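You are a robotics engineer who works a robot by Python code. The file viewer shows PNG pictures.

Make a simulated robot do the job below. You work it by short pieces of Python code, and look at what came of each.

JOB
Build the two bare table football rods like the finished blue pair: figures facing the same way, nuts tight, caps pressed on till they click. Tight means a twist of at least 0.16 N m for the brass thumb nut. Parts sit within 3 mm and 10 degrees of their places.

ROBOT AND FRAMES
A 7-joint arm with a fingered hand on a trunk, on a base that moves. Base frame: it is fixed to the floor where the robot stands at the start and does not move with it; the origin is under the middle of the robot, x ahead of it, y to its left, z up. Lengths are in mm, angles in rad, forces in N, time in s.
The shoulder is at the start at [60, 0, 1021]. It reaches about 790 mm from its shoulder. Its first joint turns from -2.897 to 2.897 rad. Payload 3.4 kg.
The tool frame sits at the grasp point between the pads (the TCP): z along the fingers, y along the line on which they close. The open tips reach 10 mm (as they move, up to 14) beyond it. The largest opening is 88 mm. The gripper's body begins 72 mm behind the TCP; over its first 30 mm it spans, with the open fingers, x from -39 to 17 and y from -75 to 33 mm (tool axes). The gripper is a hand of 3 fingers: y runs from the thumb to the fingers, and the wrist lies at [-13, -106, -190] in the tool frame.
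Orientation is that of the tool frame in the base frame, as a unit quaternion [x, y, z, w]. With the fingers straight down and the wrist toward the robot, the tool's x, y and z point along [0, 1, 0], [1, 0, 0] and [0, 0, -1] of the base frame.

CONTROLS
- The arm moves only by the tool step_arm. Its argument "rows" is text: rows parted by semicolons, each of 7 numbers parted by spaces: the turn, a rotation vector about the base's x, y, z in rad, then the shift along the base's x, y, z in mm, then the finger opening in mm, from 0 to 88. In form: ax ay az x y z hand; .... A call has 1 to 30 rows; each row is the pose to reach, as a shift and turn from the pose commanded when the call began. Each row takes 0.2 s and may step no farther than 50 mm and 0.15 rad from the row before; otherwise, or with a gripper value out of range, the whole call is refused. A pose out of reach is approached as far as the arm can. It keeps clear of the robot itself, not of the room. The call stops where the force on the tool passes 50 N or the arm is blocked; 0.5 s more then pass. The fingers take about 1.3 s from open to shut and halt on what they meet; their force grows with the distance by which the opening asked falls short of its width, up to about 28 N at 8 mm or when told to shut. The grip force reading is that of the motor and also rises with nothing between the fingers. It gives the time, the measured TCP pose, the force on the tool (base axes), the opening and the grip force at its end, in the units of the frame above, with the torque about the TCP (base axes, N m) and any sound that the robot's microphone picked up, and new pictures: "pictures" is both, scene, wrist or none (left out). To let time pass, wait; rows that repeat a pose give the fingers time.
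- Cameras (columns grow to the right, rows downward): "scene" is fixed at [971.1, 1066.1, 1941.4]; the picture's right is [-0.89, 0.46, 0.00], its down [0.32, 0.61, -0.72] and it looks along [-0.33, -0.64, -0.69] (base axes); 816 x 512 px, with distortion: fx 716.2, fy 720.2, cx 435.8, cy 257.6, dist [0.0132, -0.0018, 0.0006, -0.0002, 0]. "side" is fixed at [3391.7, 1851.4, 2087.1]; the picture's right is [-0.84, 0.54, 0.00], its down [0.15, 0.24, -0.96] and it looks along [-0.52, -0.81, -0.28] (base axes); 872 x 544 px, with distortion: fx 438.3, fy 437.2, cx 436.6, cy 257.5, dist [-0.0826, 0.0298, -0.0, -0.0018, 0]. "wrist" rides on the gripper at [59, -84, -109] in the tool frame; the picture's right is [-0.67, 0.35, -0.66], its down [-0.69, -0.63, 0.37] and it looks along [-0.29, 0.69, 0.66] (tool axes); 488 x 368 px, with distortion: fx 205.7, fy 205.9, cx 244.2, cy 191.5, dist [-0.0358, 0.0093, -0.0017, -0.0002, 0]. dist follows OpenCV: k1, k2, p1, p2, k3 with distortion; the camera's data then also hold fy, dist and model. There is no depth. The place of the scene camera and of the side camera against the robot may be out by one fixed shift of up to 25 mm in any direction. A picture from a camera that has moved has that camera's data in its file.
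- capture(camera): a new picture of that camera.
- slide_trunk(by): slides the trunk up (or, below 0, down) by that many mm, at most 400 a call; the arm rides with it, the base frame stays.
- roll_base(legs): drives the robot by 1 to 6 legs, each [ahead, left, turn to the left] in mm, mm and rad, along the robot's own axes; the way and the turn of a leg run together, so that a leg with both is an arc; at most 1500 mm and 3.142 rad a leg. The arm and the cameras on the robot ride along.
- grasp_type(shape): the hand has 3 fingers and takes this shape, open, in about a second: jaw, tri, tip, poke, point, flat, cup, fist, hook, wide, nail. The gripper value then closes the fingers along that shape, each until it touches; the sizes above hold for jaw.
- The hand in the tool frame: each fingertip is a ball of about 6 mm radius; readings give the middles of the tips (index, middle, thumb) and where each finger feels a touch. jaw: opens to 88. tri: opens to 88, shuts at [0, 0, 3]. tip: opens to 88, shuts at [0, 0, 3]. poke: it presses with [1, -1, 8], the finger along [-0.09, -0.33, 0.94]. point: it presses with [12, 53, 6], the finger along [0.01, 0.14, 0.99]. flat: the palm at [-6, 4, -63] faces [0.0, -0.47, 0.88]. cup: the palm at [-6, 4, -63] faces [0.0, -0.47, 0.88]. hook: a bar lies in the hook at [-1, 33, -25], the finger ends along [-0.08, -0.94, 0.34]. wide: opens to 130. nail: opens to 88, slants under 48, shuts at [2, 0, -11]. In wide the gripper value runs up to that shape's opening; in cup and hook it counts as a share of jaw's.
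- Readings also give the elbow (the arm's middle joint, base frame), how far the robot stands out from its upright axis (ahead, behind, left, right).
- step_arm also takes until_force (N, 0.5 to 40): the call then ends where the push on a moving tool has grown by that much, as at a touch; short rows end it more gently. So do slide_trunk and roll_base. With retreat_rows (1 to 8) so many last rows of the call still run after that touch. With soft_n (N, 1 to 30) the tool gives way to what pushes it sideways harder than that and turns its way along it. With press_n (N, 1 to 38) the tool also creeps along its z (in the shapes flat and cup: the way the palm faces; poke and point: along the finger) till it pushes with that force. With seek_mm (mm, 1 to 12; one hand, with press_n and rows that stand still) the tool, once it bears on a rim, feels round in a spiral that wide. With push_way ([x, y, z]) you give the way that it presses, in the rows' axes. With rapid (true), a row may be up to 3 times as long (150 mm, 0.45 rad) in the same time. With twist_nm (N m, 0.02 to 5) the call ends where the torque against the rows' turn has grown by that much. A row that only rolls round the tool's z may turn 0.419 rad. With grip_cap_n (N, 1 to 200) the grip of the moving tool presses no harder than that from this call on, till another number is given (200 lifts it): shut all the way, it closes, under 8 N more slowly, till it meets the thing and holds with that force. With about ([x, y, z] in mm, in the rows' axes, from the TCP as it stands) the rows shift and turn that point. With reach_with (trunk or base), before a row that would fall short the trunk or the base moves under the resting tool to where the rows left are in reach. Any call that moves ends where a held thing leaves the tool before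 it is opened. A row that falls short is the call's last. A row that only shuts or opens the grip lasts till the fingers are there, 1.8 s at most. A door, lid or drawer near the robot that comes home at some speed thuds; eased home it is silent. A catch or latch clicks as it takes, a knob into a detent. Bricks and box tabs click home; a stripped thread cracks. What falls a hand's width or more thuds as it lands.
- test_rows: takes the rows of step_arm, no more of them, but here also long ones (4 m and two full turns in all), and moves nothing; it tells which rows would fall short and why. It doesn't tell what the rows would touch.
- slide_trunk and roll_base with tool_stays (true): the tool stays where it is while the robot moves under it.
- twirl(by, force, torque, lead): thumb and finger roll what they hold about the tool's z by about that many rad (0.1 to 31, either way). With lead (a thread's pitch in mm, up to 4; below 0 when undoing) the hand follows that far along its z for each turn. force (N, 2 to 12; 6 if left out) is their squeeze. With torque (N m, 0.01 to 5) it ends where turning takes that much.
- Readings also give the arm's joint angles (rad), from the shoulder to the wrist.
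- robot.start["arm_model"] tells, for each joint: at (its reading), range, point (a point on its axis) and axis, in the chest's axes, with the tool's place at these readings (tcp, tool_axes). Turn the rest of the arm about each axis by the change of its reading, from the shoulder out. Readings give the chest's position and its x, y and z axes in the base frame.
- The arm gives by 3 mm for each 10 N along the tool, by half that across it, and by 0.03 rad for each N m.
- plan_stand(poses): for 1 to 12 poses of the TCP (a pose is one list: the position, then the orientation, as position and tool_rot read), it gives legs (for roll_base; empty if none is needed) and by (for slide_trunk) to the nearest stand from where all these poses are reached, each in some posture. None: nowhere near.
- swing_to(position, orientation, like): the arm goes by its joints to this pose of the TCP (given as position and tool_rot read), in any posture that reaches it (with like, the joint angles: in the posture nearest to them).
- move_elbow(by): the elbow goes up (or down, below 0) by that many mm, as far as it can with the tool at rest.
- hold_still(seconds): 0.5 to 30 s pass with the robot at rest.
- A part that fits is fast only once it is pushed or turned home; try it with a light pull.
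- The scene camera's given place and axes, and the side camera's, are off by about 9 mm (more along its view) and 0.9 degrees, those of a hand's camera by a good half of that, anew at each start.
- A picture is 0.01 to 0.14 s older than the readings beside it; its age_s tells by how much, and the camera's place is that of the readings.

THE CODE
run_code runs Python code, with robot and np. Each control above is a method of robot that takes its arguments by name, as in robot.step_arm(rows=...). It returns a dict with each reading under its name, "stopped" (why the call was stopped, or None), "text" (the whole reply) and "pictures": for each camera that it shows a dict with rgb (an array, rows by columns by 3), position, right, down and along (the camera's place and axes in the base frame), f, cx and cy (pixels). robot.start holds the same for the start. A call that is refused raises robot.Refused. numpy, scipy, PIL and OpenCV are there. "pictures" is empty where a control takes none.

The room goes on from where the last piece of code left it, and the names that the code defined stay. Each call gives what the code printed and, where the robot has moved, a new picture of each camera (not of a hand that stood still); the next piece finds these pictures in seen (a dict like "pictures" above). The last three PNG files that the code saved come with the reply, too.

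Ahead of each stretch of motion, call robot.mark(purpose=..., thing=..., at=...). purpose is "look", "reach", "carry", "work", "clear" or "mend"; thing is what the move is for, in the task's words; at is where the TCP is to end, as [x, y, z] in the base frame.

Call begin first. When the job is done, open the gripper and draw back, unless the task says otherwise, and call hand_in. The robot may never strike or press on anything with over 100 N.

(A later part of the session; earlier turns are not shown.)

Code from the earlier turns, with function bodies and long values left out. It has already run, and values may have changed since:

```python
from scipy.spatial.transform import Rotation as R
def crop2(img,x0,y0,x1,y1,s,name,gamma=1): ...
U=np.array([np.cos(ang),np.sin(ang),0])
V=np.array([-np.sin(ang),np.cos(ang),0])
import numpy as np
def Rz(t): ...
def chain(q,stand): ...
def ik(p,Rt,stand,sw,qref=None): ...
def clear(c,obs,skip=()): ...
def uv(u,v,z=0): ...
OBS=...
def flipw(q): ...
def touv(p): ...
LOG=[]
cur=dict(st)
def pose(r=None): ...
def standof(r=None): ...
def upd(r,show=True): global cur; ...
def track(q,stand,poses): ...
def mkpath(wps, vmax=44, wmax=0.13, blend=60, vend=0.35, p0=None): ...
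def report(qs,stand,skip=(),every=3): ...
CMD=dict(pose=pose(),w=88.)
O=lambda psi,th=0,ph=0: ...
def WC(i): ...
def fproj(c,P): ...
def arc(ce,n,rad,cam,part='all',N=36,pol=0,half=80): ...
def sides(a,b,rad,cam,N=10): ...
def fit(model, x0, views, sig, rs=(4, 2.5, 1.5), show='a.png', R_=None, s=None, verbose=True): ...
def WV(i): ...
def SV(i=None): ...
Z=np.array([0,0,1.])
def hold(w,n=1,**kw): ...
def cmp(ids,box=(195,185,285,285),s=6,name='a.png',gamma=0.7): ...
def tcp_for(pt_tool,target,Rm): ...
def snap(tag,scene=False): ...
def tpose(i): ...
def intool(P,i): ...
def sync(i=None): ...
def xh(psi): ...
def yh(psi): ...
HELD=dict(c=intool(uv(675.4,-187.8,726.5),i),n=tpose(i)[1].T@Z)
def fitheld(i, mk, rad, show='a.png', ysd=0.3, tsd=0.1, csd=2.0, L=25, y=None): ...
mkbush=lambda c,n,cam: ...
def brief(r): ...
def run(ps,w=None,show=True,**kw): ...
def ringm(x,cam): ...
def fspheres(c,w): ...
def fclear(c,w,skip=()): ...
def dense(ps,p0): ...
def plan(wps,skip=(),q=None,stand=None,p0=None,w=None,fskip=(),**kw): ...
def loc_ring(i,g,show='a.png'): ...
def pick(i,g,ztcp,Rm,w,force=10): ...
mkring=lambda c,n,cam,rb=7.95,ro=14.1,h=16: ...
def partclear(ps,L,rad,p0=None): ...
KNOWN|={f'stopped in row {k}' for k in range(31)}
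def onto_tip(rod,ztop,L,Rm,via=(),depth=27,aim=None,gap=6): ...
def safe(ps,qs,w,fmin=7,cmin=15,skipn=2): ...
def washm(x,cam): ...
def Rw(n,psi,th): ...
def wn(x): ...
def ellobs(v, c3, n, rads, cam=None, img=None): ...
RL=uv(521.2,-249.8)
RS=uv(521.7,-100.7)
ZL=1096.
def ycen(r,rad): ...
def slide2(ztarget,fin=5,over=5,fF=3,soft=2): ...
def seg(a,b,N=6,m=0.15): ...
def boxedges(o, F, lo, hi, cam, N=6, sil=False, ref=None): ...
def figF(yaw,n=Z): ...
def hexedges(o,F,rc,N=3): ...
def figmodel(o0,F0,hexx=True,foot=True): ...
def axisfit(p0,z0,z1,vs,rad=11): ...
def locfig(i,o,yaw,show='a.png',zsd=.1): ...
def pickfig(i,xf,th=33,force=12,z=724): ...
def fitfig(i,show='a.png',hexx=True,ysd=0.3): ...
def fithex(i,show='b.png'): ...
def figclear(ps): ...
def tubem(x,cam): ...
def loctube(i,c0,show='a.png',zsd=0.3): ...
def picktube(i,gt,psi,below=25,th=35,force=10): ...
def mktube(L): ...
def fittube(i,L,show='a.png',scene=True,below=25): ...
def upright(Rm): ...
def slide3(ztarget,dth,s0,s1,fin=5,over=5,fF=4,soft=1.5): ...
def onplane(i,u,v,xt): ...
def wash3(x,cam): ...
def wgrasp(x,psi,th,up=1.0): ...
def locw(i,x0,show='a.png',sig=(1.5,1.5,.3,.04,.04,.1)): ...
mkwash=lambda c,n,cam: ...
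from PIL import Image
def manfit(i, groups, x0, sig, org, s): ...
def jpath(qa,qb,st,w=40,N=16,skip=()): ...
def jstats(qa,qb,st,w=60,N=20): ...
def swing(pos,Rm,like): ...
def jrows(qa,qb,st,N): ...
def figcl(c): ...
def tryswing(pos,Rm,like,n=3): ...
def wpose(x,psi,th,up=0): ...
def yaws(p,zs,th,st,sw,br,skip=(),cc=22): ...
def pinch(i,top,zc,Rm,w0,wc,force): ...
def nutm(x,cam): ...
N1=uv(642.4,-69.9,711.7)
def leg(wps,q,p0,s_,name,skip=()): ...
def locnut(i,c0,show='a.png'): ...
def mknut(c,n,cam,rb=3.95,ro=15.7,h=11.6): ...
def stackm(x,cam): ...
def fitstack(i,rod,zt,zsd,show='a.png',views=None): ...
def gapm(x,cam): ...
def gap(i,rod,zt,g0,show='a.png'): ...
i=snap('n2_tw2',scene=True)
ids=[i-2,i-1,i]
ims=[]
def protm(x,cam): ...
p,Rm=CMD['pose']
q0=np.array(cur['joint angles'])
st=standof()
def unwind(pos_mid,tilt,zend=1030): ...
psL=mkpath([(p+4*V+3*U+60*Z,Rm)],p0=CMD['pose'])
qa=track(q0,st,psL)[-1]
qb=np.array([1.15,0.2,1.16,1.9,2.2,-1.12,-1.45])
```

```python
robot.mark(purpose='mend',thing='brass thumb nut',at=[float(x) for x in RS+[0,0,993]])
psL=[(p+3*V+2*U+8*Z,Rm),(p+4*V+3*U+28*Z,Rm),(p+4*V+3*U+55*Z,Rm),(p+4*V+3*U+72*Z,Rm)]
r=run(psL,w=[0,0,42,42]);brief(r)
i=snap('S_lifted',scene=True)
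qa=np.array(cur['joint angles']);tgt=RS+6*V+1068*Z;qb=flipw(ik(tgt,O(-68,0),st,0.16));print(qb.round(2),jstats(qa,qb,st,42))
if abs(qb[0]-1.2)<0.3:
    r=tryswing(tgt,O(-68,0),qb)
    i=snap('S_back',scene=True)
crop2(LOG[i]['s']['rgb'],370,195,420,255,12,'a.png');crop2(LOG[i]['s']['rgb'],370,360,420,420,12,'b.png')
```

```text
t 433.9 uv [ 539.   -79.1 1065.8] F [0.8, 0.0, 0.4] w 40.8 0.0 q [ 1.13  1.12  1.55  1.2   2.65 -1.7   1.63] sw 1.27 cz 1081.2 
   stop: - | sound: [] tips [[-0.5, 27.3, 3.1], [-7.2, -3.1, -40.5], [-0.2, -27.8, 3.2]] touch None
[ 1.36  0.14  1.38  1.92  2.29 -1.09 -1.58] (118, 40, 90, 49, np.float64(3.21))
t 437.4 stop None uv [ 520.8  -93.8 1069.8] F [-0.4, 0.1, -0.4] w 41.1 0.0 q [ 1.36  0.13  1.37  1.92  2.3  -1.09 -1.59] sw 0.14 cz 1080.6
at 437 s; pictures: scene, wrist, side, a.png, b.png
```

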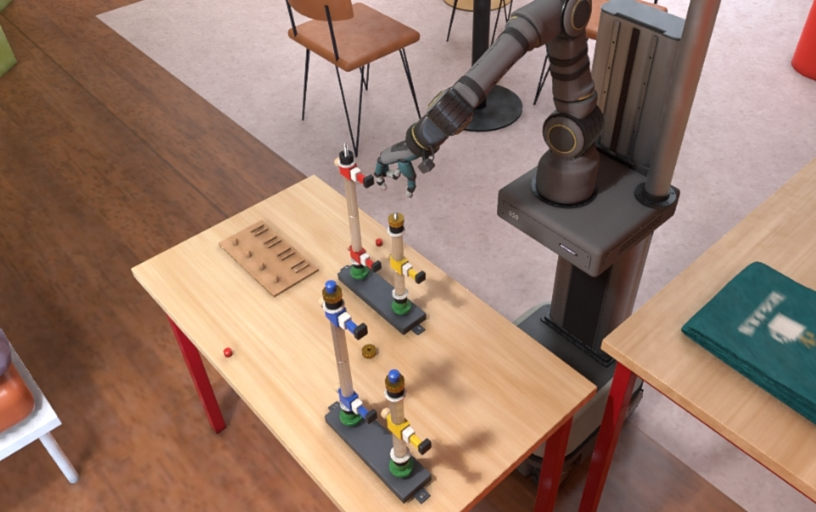

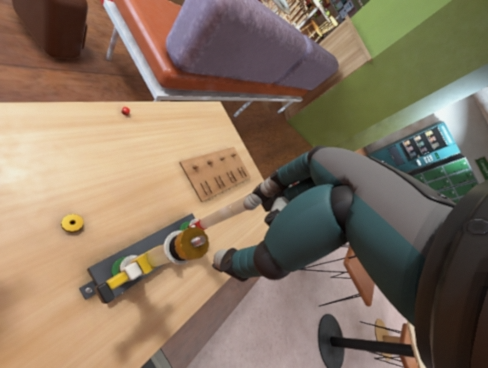

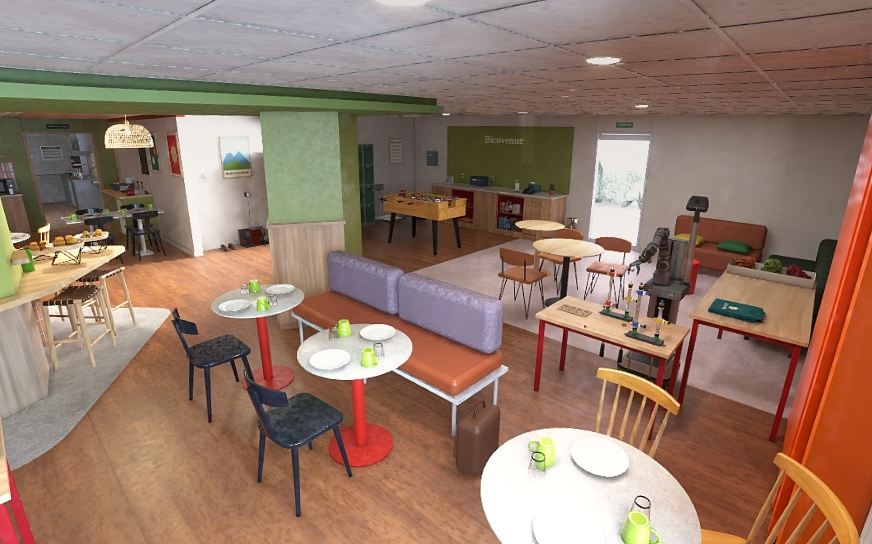

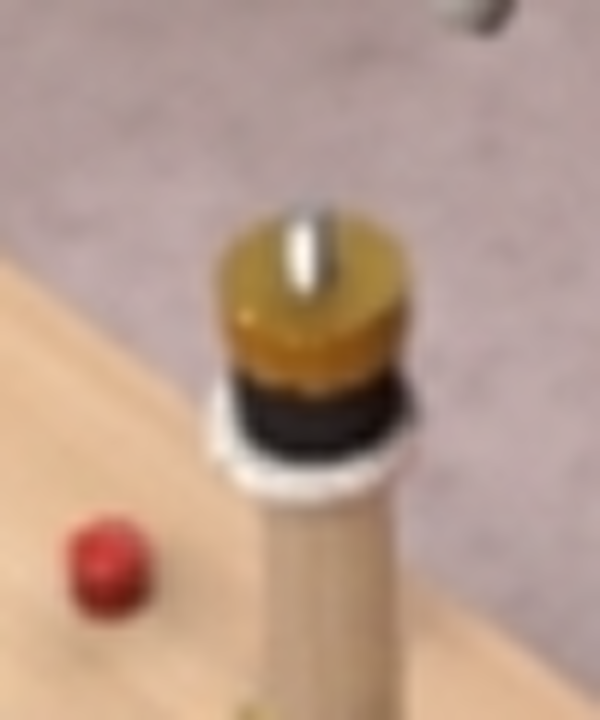

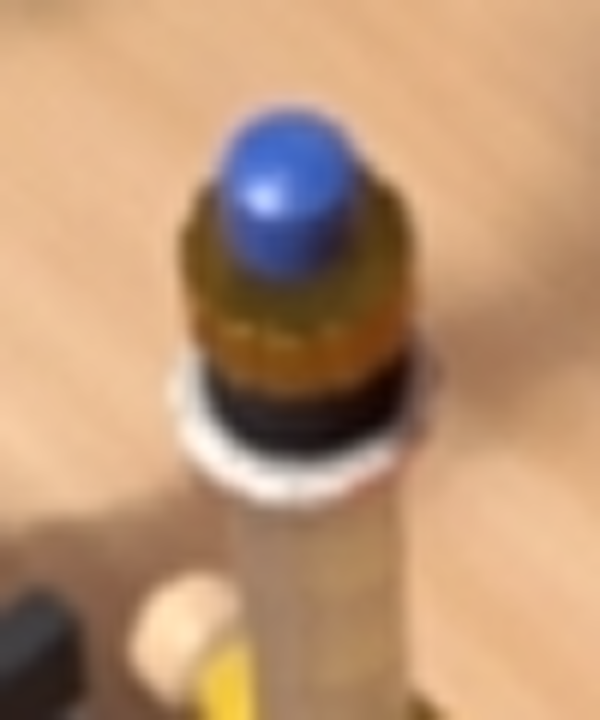

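```python
def gapv(views,rod,zt,g0,show='a.png',sd=(3,3,0.3,2)):
    x,_=fit(gapm,np.r_[rod[:2],zt,g0+11.6],views,list(sd),show=show,rs=(2,1.5,1.2),verbose=True);print('axis',touv(x[:3]),'gap',round(x[3]-11.6,2));return x
gapv([SV(i)],RS,978,2,'a.png')
gapv([SV(i)],uv(784,198),978,1,'b.png')
gapv([WV(i)],RS,980,2,'c.png')
```

```text
fit rms [0.26] sd [0.33 0.53 0.3  0.55]
axis [ 520.4 -103.1  978. ] gap 2.13
 fit rms [0.19] sd [0.21 0.34 0.3  0.55]
axis [783.7 195.4 978. ] gap 0.95
 fit rms [0.45] sd [0.15 0.22 0.3  0.48]
axis [ 520.6 -100.3  980.1] gap 1.64
at 437 s; pictures: a.png, b.png, c.png
```

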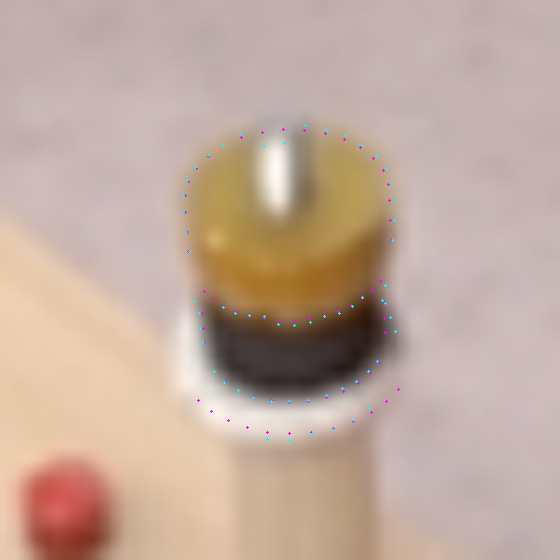

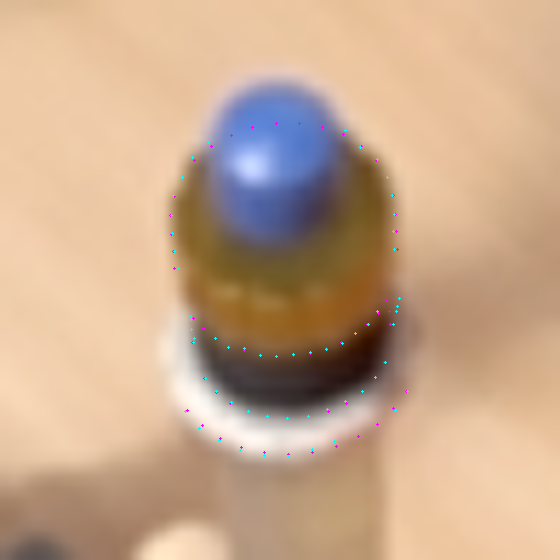

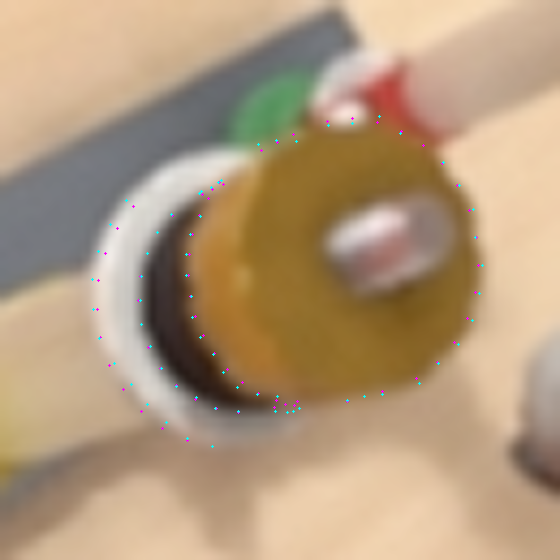

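```python
AX=uv(520.9,-100.2)
sync(i);Rm=O(-58,0);g=AX+1.3*yh(-58)+990.5*Z
ps,qs=plan([(g+[0,0,30],Rm),(g,Rm)],w=42,vmax=22,blend=10)
r=run(ps,w=42);brief(r)
i=snap('S_regrip',scene=True);x=gap(i,AX,980,1.7)
ps2=[(AX+990.5*Z+1.3*yh(s),O(s,0)) for s in np.arange(-60,-125,-5)];qs=track(np.array(cur['joint angles']),st,ps2);report(qs,st,('S','Snut','Sbump'))
```

```text
rows 6 minclear (36, 'S', 'hand') at 5 jm 0.46 at 5 min|q6| 0.86 end q [ 1.26  0.27  1.24  2.11  2.02 -0.86 -1.47] sw 0.26 maxdq 0.09
   fingers (6, 'Snut') at 4 [44, 31, 20, 10, 6, 6]
t 439.1 uv [ 522.  -102.   990.4] F [0.1, 0.2, 0.0] w 41.1 0.1 q [ 1.24  0.27  1.22  2.1   2.01 -0.87 -1.46] sw 0.27 cz 1080.6 
   stop: - | sound: [] tips [[-0.5, 27.3, 3.1], [-7.2, -3.1, -40.5], [-0.2, -27.8, 3.2]] touch None
axis [ 521.5 -100.3  980. ] gap 1.63 nut top in tool [ 0.3 -2.3 -3.3]
 rows 13 minclear (51, 'Lfig2', 'hand') at 1 jm 0.35 at 12 min|q6| 0.89 end q [ 0.72  0.64  0.91  1.61  2.18 -1.66 -0.67] sw 0.5 maxdq 0.08
at 439 s; pictures: scene, wrist, side, a.png
```

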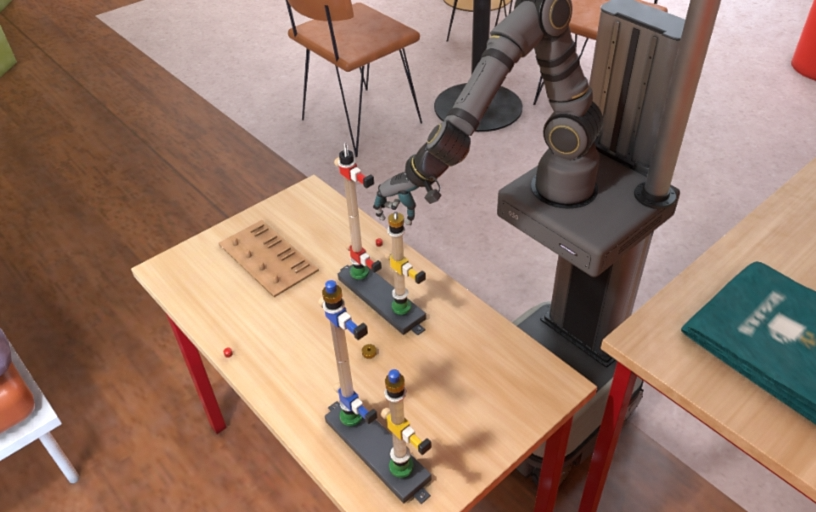

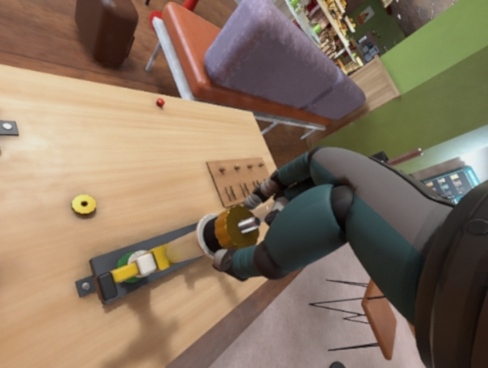

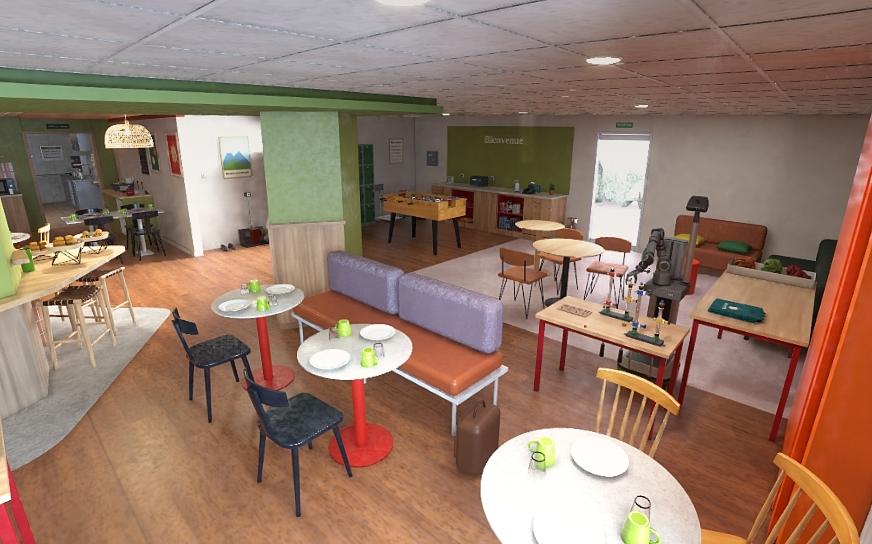

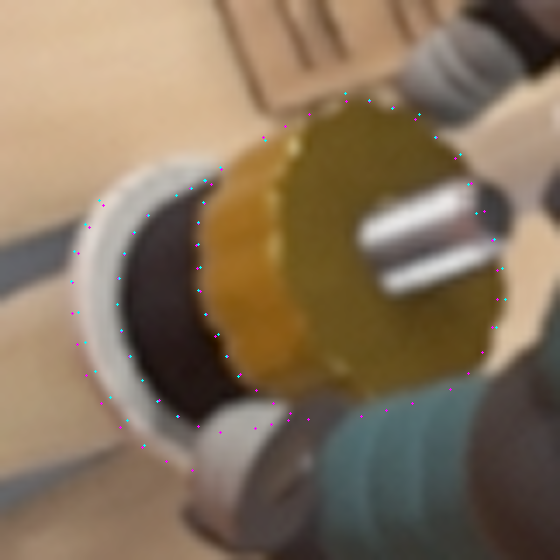

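```python
robot.mark(purpose='work',thing='brass thumb nut',at=[float(x) for x in RS+[0,0,990]])
p0,R0=CMD['pose']
r=run([(p0-1.0*yh(-58),R0)],w=0,grip_cap_n=20)
if r['finger_force']<14:r=hold(0)
brief(r);print('T',r['wrist_torque'])
j=snap('S_grip20')
def twist(ax_tool,total,step,nm,**kw):
    p0,R0=CMD['pose'];ax=p0+R0@ax_tool;n=int(round(total/step));ps=[]
    for k in range(1,n+1):
        Q=Rz(-step*k);ps.append((ax+Q@(p0-ax),Q@R0))
    a0=pose()[1];r=run(ps,twist_nm=nm,**kw);brief(r);d=R.from_matrix(pose()[1]@a0.T).as_rotvec()
    print('turned',round(-d[2],3),'T',r['wrist_torque'],'F',r['force'],'|',r['stopped']);return r
r=twist(np.array([0.2,-1.3,0]),1.0,0.04,0.19)
i=snap('S_twist1',scene=True);cmp([j,i],name='b.png')
```

```text
t 440.9 uv [ 520.5 -100.6  989.8] F [-1.5, 0.2, 0.4] w 23.9 8.8 q [ 1.24  0.27  1.23  2.11  2.01 -0.87 -1.46] sw 0.26 cz 1080.6 
t 441.1 uv [ 520.5 -100.6  989.8] F [-1.5, -1.0, -1.0] w 23.9 9.0 q [ 1.24  0.27  1.23  2.11  2.01 -0.87 -1.46] sw 0.26 cz 1080.6 
   stop: - | sound: [] tips [[0.0, 16.8, 3.5], [-7.1, -1.7, -47.7], [-0.4, -20.7, 3.5]] touch [[0.5, 14.7, 2.5], None, [-0.2, -17.0, 3.1]]
T [-0.01, 0.03, 0.0]
t 444.4 uv [ 519.9 -101.4  991.1] F [-2.2, 0.8, 0.4] w 22.7 19.5 q [ 0.97  0.41  1.07  1.95  2.02 -1.22 -1.13] sw 0.37 cz 1080.6 | STOP stopped in row 12: the torque grew by the amount asked; the commanded pose is now the meas
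   stop: stopped in row 12: the torque grew by th | sound: [] tips [[3.2, 16.5, 2.8], [-6.8, -1.9, -48.4], [-1.4, -19.8, 2.0]] touch [[2.8, 14.6, 3.0], None, [-1.0, -15.7, 2.8]]
turned 0.398 T [-0.01, 0.0, 0.22] F [-2.2, 0.8, 0.4] | stopped in row 12: the torque grew by the amount asked; the commanded pose is now the measured one
at 444 s; pictures: scene, wrist, side, b.png
```

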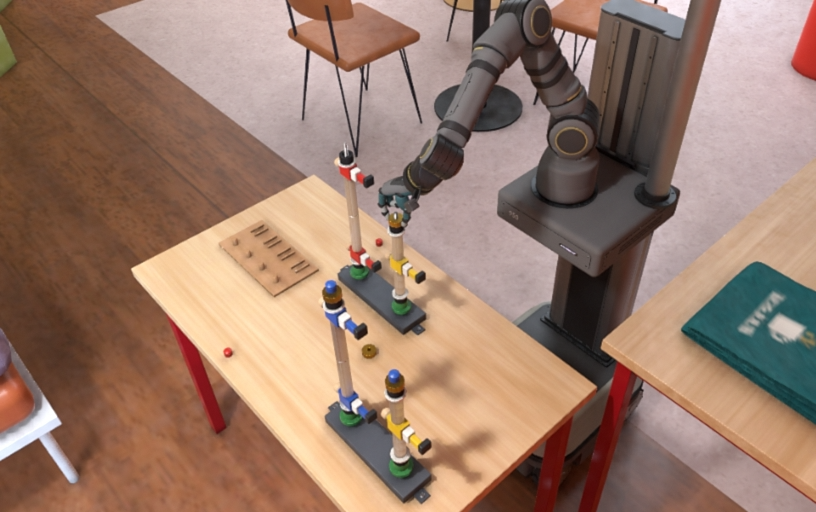

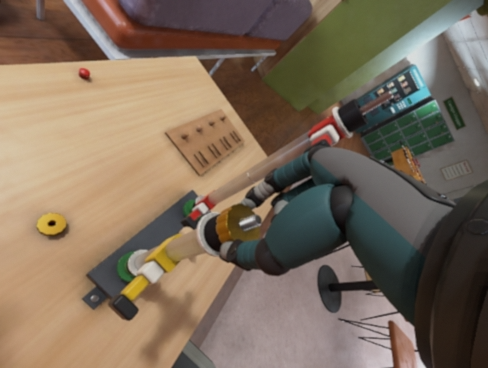

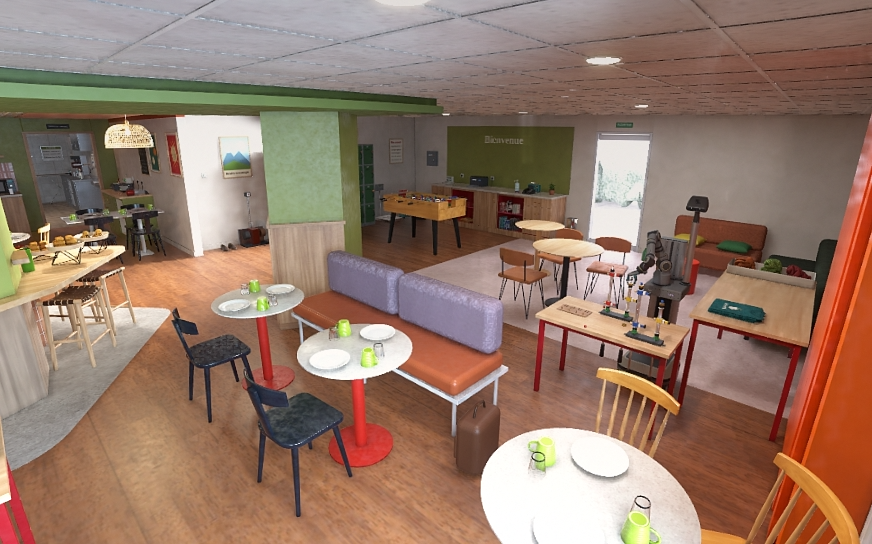

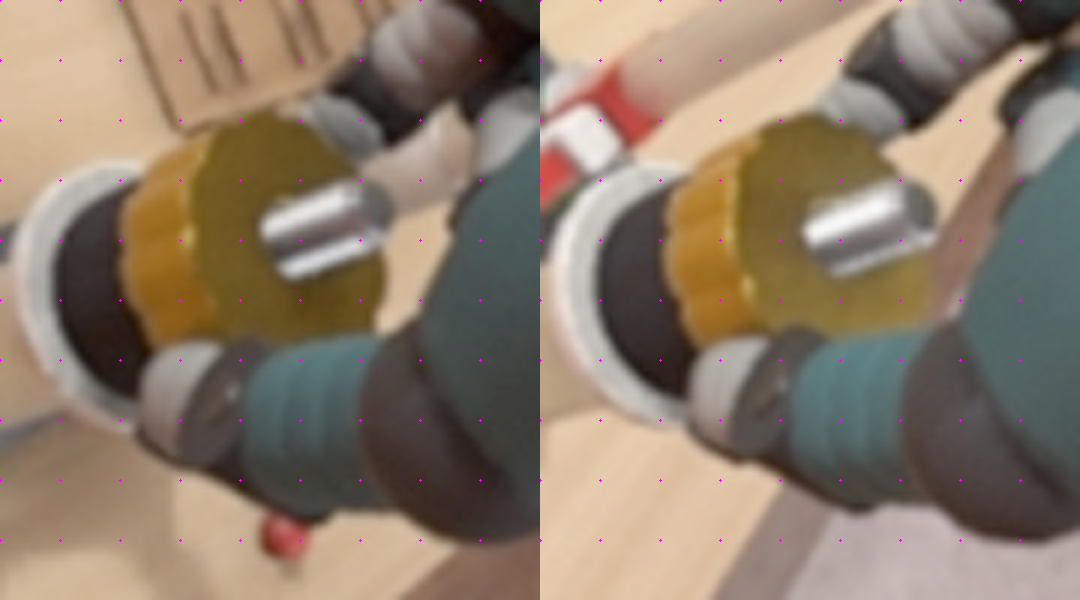

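```python
r=robot.hold_still(seconds=0.5);upd(r);print(r['wrist_torque'],r.get('mean force'),[k for k in r if k not in KNOWN])
p,Rm=CMD['pose'];st=standof();psi0=np.degrees(np.arctan2(Rm[:,1]@V,Rm[:,1]@U));print(psi0)
for psi in (-100,-90,-82):
    wps=[(p+20*Z,Rm),(p+42*Z,Rm),(uv(590,-70,1030),O(psi,0)),(uv(640,-62,900),O(psi,0)),(N1+[0,0,26],O(psi,0)),(N1,O(psi,0))]
    print('n1',psi);ps,qs=plan(wps,w=42,blend=20);print([clear(chain(q,st),OBS)[0] for q in qs])
```

```text
t 444.9 stop None uv [ 519.6 -101.4  991.1] F [-3.1, 0.1, 0.8] w 22.9 20.1 q [ 0.98  0.41  1.07  1.95  2.02 -1.22 -1.13] sw 0.37 cz 1080.6
[-0.03, -0.01, 0.31] [-2.76, -0.01, 0.48] []
-80.73091553031495
n1 -100
 rows 13 minclear (36, 'Snut', 'fore') at 12 jm 0.34 at 3 min|q6| 1.24 end q [ 0.24  1.56  0.65  0.8   1.74 -1.36 -0.84] sw 0.7 maxdq 0.21
   fingers (6, 'Snut') at 0 [13, 22, 25, 40, 43, 54, 72, 81, 81, 82, 76, 67, 65]
[59, 78, 82, 90, 78, 63, 43, 44, 45, 45, 44, 37, 36]
n1 -90
 rows 12 minclear (32, 'Snut', 'fore') at 11 jm 0.45 at 3 min|q6| 1.24 end q [ 0.3   1.48  0.64  0.99  1.65 -1.25 -0.87] sw 0.69 maxdq 0.24
   fingers (6, 'Snut') at 0 [13, 21, 40, 48, 61, 77, 89, 89, 90, 81, 73, 71]
[60, 78, 89, 80, 70, 56, 52, 52, 52, 42, 34, 32]
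n1 -82
 rows 12 minclear (29, 'Snut', 'fore') at 11 jm 0.55 at 3 min|q6| 1.18 end q [ 0.34  1.43  0.64  1.12  1.58 -1.18 -0.89] sw 0.68 maxdq 0.19
   fingers (6, 'Snut') at 0 [13, 22, 42, 52, 67, 82, 94, 94, 93, 85, 77, 76]
[60, 78, 89, 81, 71, 69, 62, 62, 60, 41, 32, 29]
at 445 s; pictures: scene, wrist, side
```

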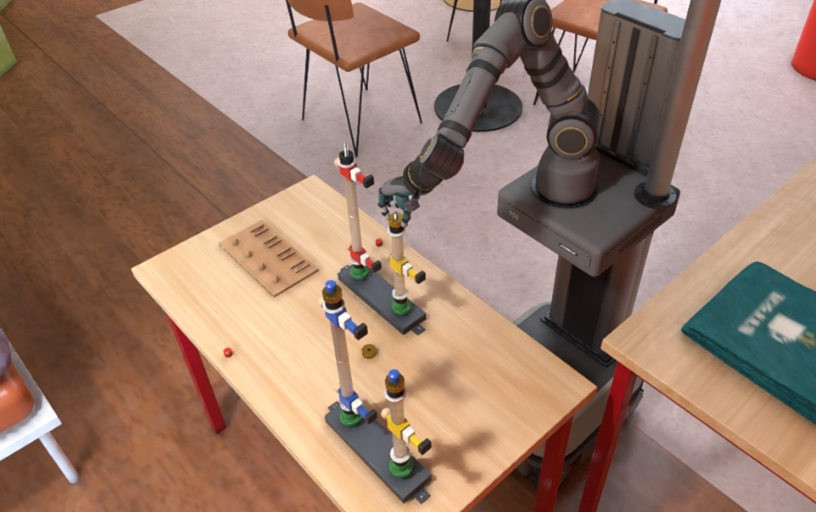

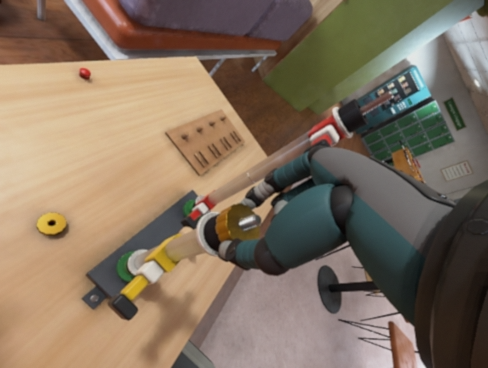

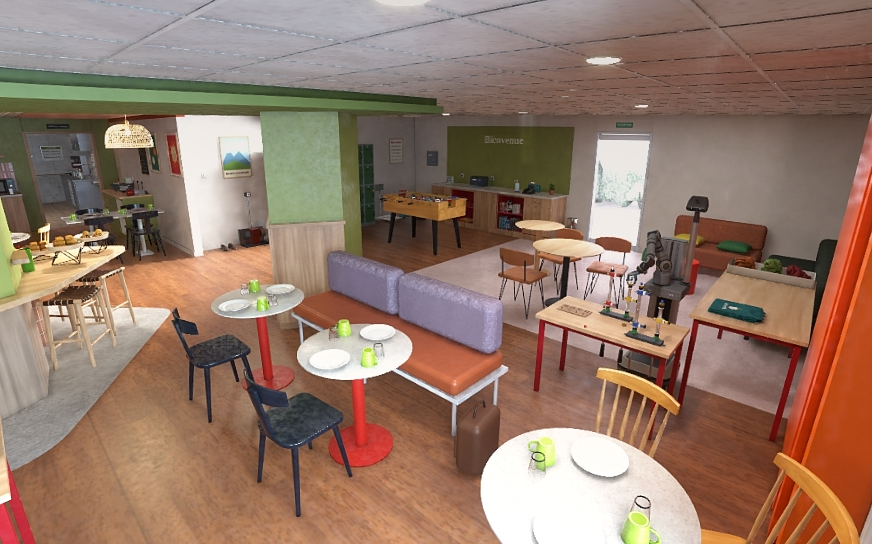

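```python
psi=-92
wps=[(p+20*Z,Rm),(p+42*Z,Rm),(uv(590,-70,1030),O(psi,0)),(uv(640,-62,900),O(psi,0)),(N1+[0,0,24],O(psi,0))]
ps,qs=plan(wps,w=42,blend=20);safe(ps,qs,42,fmin=5,cmin=28)
robot.mark(purpose='clear',thing='brass thumb nut',at=[float(x) for x in wps[1][0]])
r=hold(42);brief(r);print(r['wrist_torque'])
robot.mark(purpose='reach',thing='brass thumb nut',at=[float(x) for x in N1])
r=run(ps,w=42)
i=snap('n1_hover',scene=True);gn=locnut(i,N1)
gapv([SV(i)],RS,978,1.5,'b.png')
```

```text
rows 12 minclear (37, 'Snut', 'fore') at 11 jm 0.42 at 3 min|q6| 1.24 end q [ 0.31  1.42  0.66  1.03  1.68 -1.3  -0.86] sw 0.69 maxdq 0.24
   fingers (6, 'Snut') at 0 [12, 21, 36, 46, 56, 71, 86, 88, 89, 86, 78, 74]
t 446.3 uv [ 519.8 -101.3  991.1] F [0.4, -0.1, -0.2] w 41.6 0.2 q [ 0.97  0.41  1.07  1.95  2.03 -1.23 -1.13] sw 0.37 cz 1080.6 
   stop: - | sound: [] tips [[1.1, 27.1, 4.4], [-6.5, -2.9, -40.2], [0.7, -27.3, 3.3]] touch None
[0.03, 0.02, 0.02]
t 449.2 uv [642.6 -69.  733.8] F [0.1, 0.4, 0.1] w 40.5 0.0 q [ 0.3   1.42  0.63  1.01  1.72 -1.29 -0.86] sw 0.66 cz 1080.6 
 fit rms [0.28] sd [0.15 0.2  0.15 0.13 0.15 0.46]
[641.6 -69.1 712.2] [ 4.02 15.67 11.65] tcp [642.3 -70.2 734.1]
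 fit rms [0.26] sd [0.33 0.53 0.3  0.55]
axis [ 520.3 -103.1  978. ] gap 2.1
at 449 s; pictures: scene, wrist, side, a.png, b.png
```

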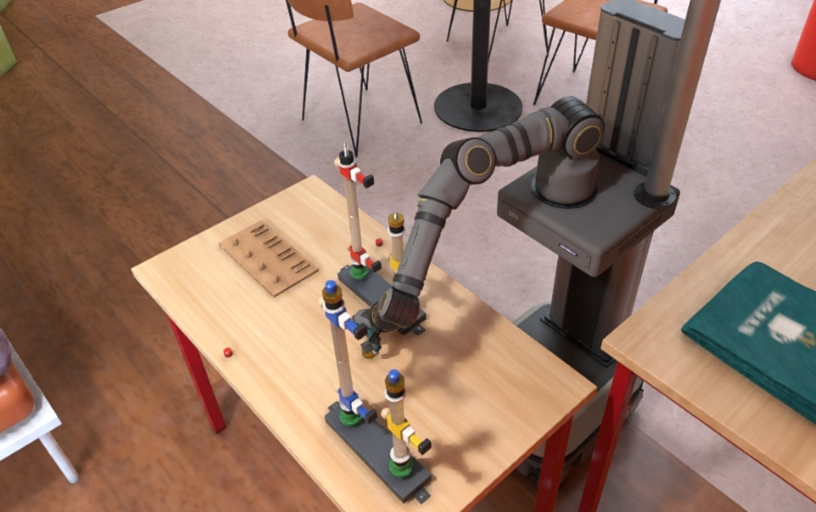

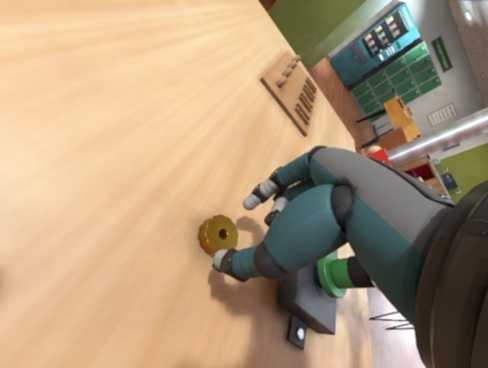

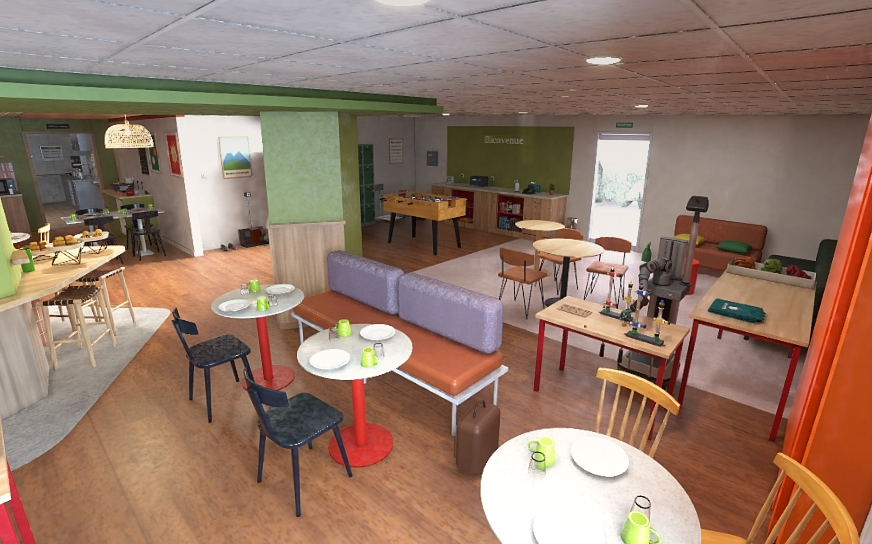

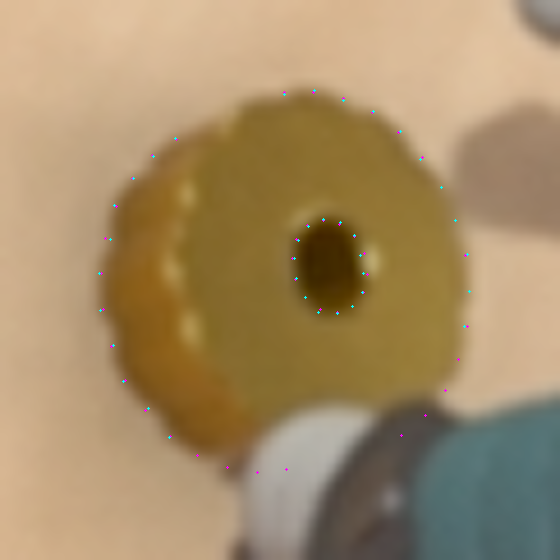

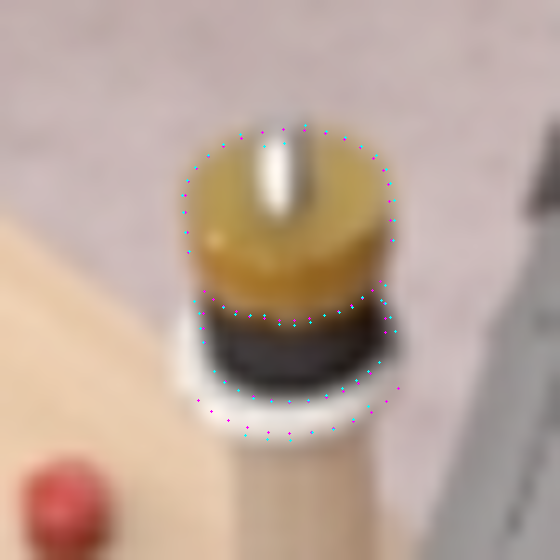

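```python
sync(i);Rm=O(psi,0);g=np.r_[gn[:2],708.3]-Rm@[0.1,-0.8,3]
r=run(mkpath([(g,Rm)],vmax=12,p0=CMD['pose']),w=42);brief(r)
r=hold(0,grip_cap_n=8);brief(r)
j=snap('n1_pinch');HELD.clear();HELD.update(c=intool(gn,j),n=tpose(j)[1].T@Z)
fitheld(j,mknut,15.7,L=11.6)
HELD['n']=np.array([0,0,-1.]);p,Rm=CMD['pose']
Rt=O(-75,0);a=tcp_for(HELD['c']-11.6*HELD['n'],RL+[0,0,ZL+12],Rt)
ps,qs=plan([(p+[0,0,25],Rm),(uv(640,-65,900),O(-90,0)),(uv(615,-110,1080),O(-85,0)),(uv(555,-205,1140),Rt),(a+[0,0,12]+8*V+4*U,Rt),(a,Rt)],w=28,blend=25);print([clear(chain(q,st),OBS)[0] for q in qs]);partclear(ps,11.6,16)
```

```text
t 450.4 uv [643.2 -68.8 711.4] F [-0.3, -0.1, -1.1] w 40.5 0.1 q [ 0.27  1.49  0.62  0.96  1.7  -1.26 -0.86] sw 0.66 cz 1080.6 
   stop: - | sound: [] tips [[0.1, 27.3, 4.6], [-6.5, -2.9, -40.2], [0.7, -27.3, 3.3]] touch None
t 451.7 uv [643.4 -68.8 710.2] F [0.8, 0.0, 0.3] w 26.2 8.5 q [ 0.27  1.49  0.62  0.96  1.7  -1.26 -0.86] sw 0.66 cz 1081.3 
   stop: - | sound: [] tips [[1.0, 17.2, 3.5], [-7.3, -2.8, -43.0], [0.6, -21.9, 2.6]] touch [[-0.5, 14.0, 2.9], None, [1.5, -17.5, 2.6]]
ytouch -1.75 top [642.3 -67.7 711.4] bottom [642.4 -67.9 699.8] tool [-0.78 -1.76 -0.14] lean [-0.4 -1.3] tcp [643.  -69.5 711.2]
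 rows 15 minclear (39, 'Snut', 'fore') at 0 jm 0.45 at 8 min|q6| 1.16 end q [ 1.32  0.33  1.07  1.56  2.23 -1.16 -1.88] sw 0.34 maxdq 0.16
   fingers (18, 'L') at 14 [73, 86, 89, 89, 87, 80, 76, 78, 88, 82, 72, 50, 32, 25, 18]
[38, 53, 53, 54, 54, 58, 75, 88, 111, 128, 110, 102, 94, 85, 75]
   part [71, 80, 95, 91, 90, 86, 77, 70, 78, 82, 67, 55, 28, 19, 8] min 8
at 452 s; pictures: scene, wrist, side, a.png
```

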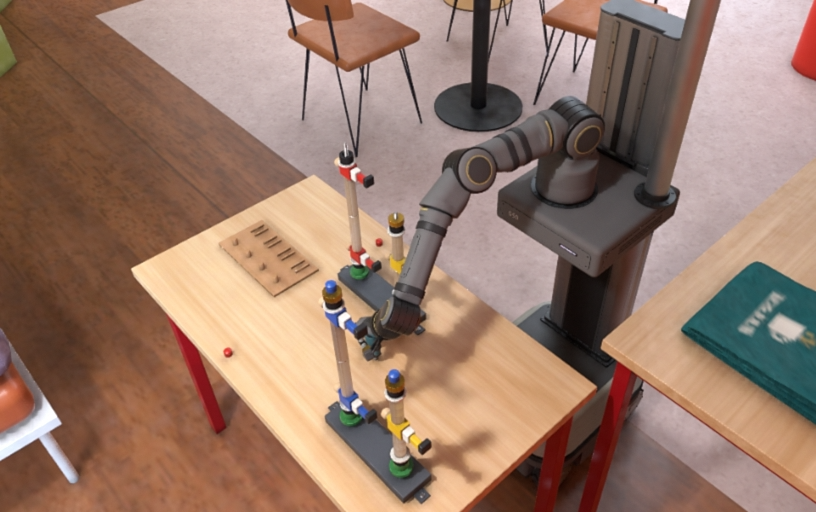

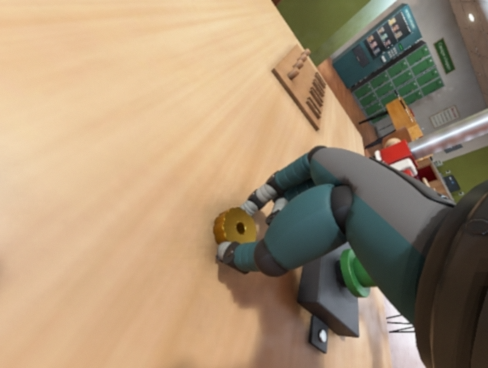

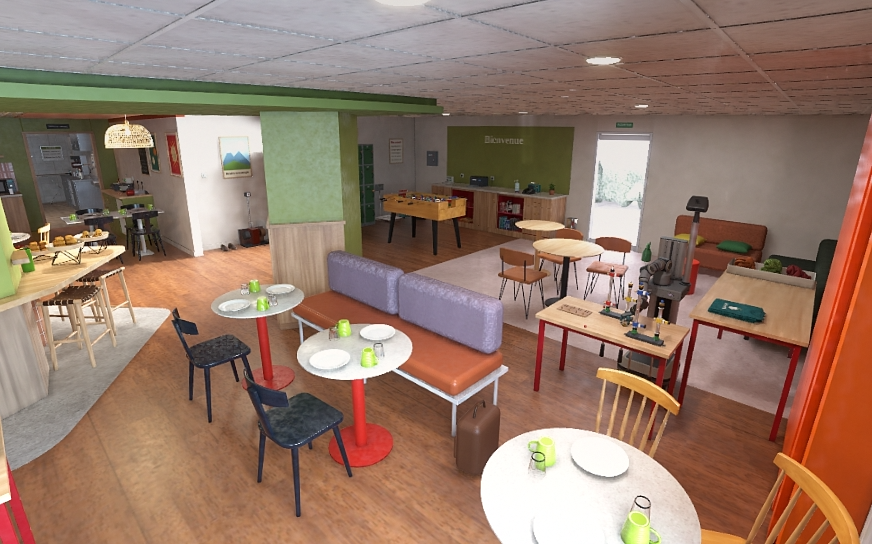

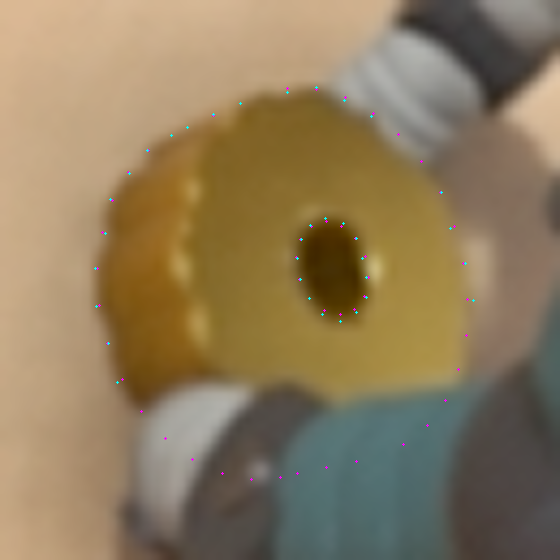

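```python
safe(ps,qs,28,cmin=28)
robot.mark(purpose='carry',thing='brass thumb nut',at=[float(x) for x in RL+[0,0,1087]])
r=run(ps);brief(r)
i=snap('n1_overL',scene=True);fitheld(i,mknut,15.7,L=11.6)
for zt,zsd in ((1069.5,0.5),(1070,3)):xs=fitstack(i,RL,zt,zsd,show='b.png')
```

```text
t 455.3 uv [ 522.9 -248.2 1119.2] F [-0.7, 0.5, 0.2] w 25.2 8.5 q [ 1.35  0.35  1.13  1.56  2.2  -1.18 -1.86] sw 0.37 cz 1081.5 
   stop: - | sound: [] tips [[0.1, 17.1, 3.4], [-6.6, -2.2, -48.9], [0.6, -21.9, 2.6]] touch [[0.0, 12.8, 2.3], None, [1.6, -17.3, 1.4]]
ytouch -2.25 top [ 521.7 -247.2 1120. ] bottom [ 521.8 -247.1 1108.4] tool [-0.6  -2.25 -0.69] lean [-0.6  0.8] tcp [ 522.9 -249.3 1119.3]
 fit rms [0.29] sd [0.21 0.37 0.48 0.22 0.28 0.26 0.28 0.18]
axis [ 519.8 -249.3 1069.6] [ 0.33 -0.05  0.34  0.01  3.85]
 fit rms [0.26] sd [0.21 0.72 1.34 0.22 0.28 0.26 0.28 0.17]
axis [ 520.  -248.8 1070.6] [ 0.35 -0.06  0.32  0.03  3.85]
at 455 s; pictures: scene, wrist, side, a.png, b.png
```

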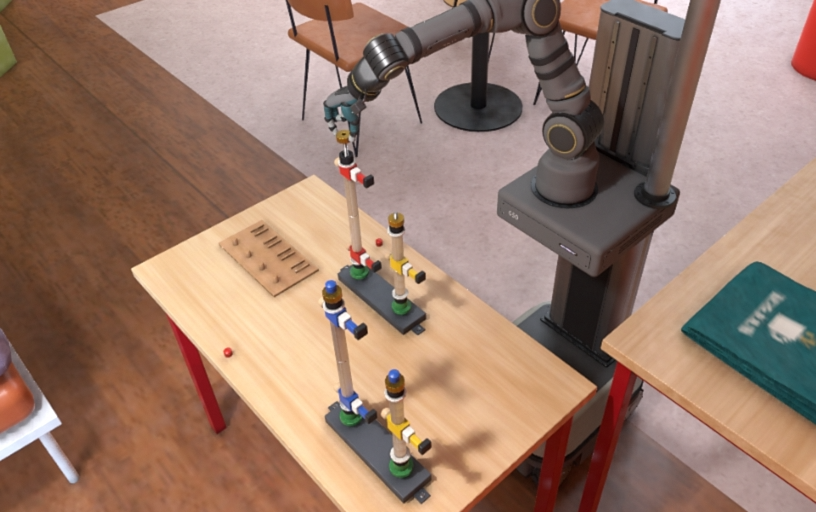

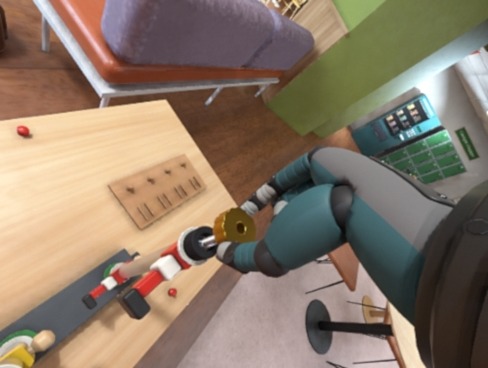

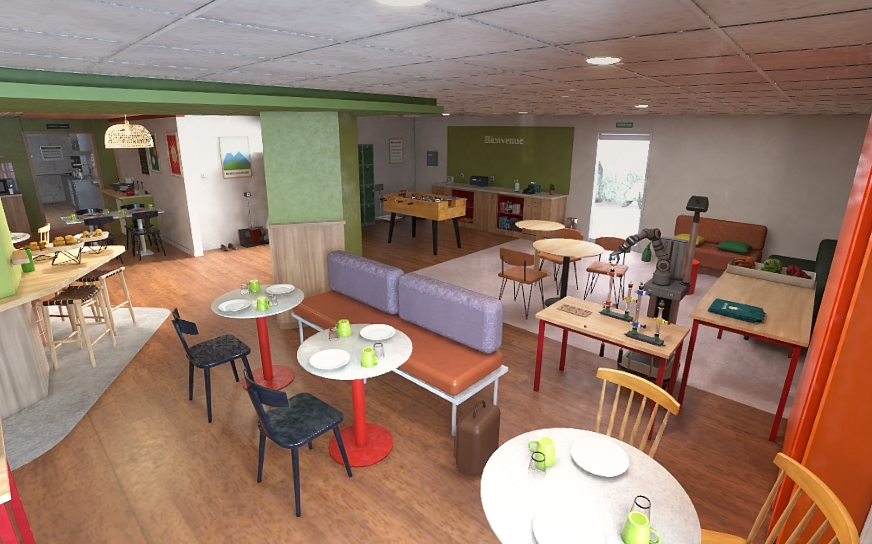

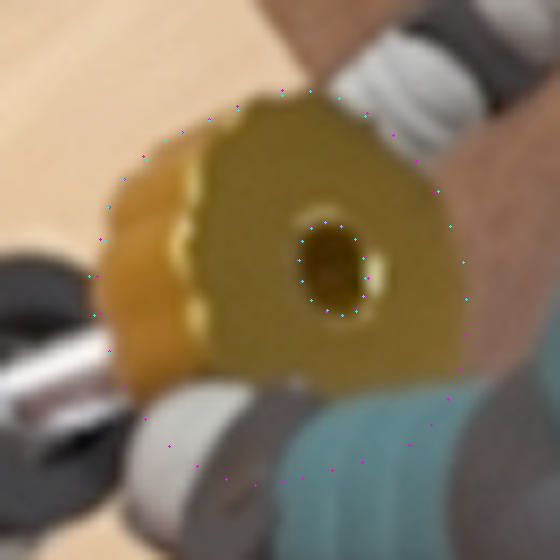

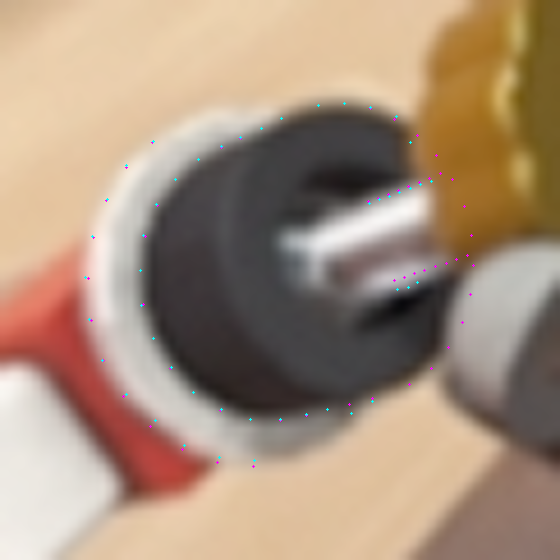

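```python
AXL=uv(520.0,-249.2)
HELD['c']=np.array([-0.6,-2.0,-0.6]);HELD['n']=np.array([0,0,-1.])
sync(i);p0,R0=CMD['pose'];p,Rm=tpose(i)
d=AXL-(p+Rm@HELD['c']);d[2]=0;print(d@U,d@V)
r=run([(p0+d-3*Z,R0),(p0+d-7*Z,R0)]);brief(r)
i=snap('n1_near',scene=True);p,Rm=tpose(i);xs=fitstack(i,AXL,1069.7,0.5,show='b.png')
d=xs[:3]-(p+Rm@HELD['c']);d[2]=0;print('left',d@U,d@V)
if np.linalg.norm(d)<2.2:
    p0,R0=CMD['pose']
    r=run([(p0+0.8*d-k*Z,R0) for k in (2,4,6,9,13,17,21,24,27,30)],until_force=2.5,soft_n=1);brief(r)
    i=snap('n1_touch',scene=True);gap(i,AXL,1069.7,7)
```

```text
-1.811679384343813 -1.713068417460793
t 456.2 uv [ 520.4 -251.1 1112.7] F [0.1, -0.5, -1.0] w 25.1 8.3 q [ 1.36  0.35  1.12  1.58  2.19 -1.16 -1.86] sw 0.37 cz 1081.5 
   stop: - | sound: [] tips [[0.1, 17.1, 3.4], [-6.6, -2.2, -48.9], [0.6, -21.9, 2.6]] touch [[-0.1, 12.8, 2.7], None, [0.2, -18.7, 1.9]]
 fit rms [0.22] sd [0.26 0.37 0.47 0.26 0.28 0.28 0.28 0.19]
axis [ 519.5 -249.4 1069.8] [ 0.25 -0.07  0.21  0.03  3.94]
left 0.2756700800007413 0.6513709021341442
t 458.7 uv [ 521.4 -251.8 1089.3] F [1.4, 0.2, -0.8] w 25.1 7.8 q [ 1.35  0.36  1.1   1.65  2.16 -1.11 -1.8 ] sw 0.36 cz 1080.6 | STOP stopped in row 10: the force on the tool changed by as much as was asked; the commanded po
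   stop: stopped in row 10: the force on the tool | sound: [] tips [[0.2, 17.2, 4.7], [-6.6, -2.2, -48.9], [0.6, -21.9, 2.6]] touch [[0.3, 13.1, 2.7], None, [0.5, -17.8, 1.9]]
axis [ 520.5 -250.3 1069.7] gap 7.65 nut top in tool [-0.3 -1.8  0.2]
at 459 s; pictures: scene, wrist, side, b.png, a.png
```

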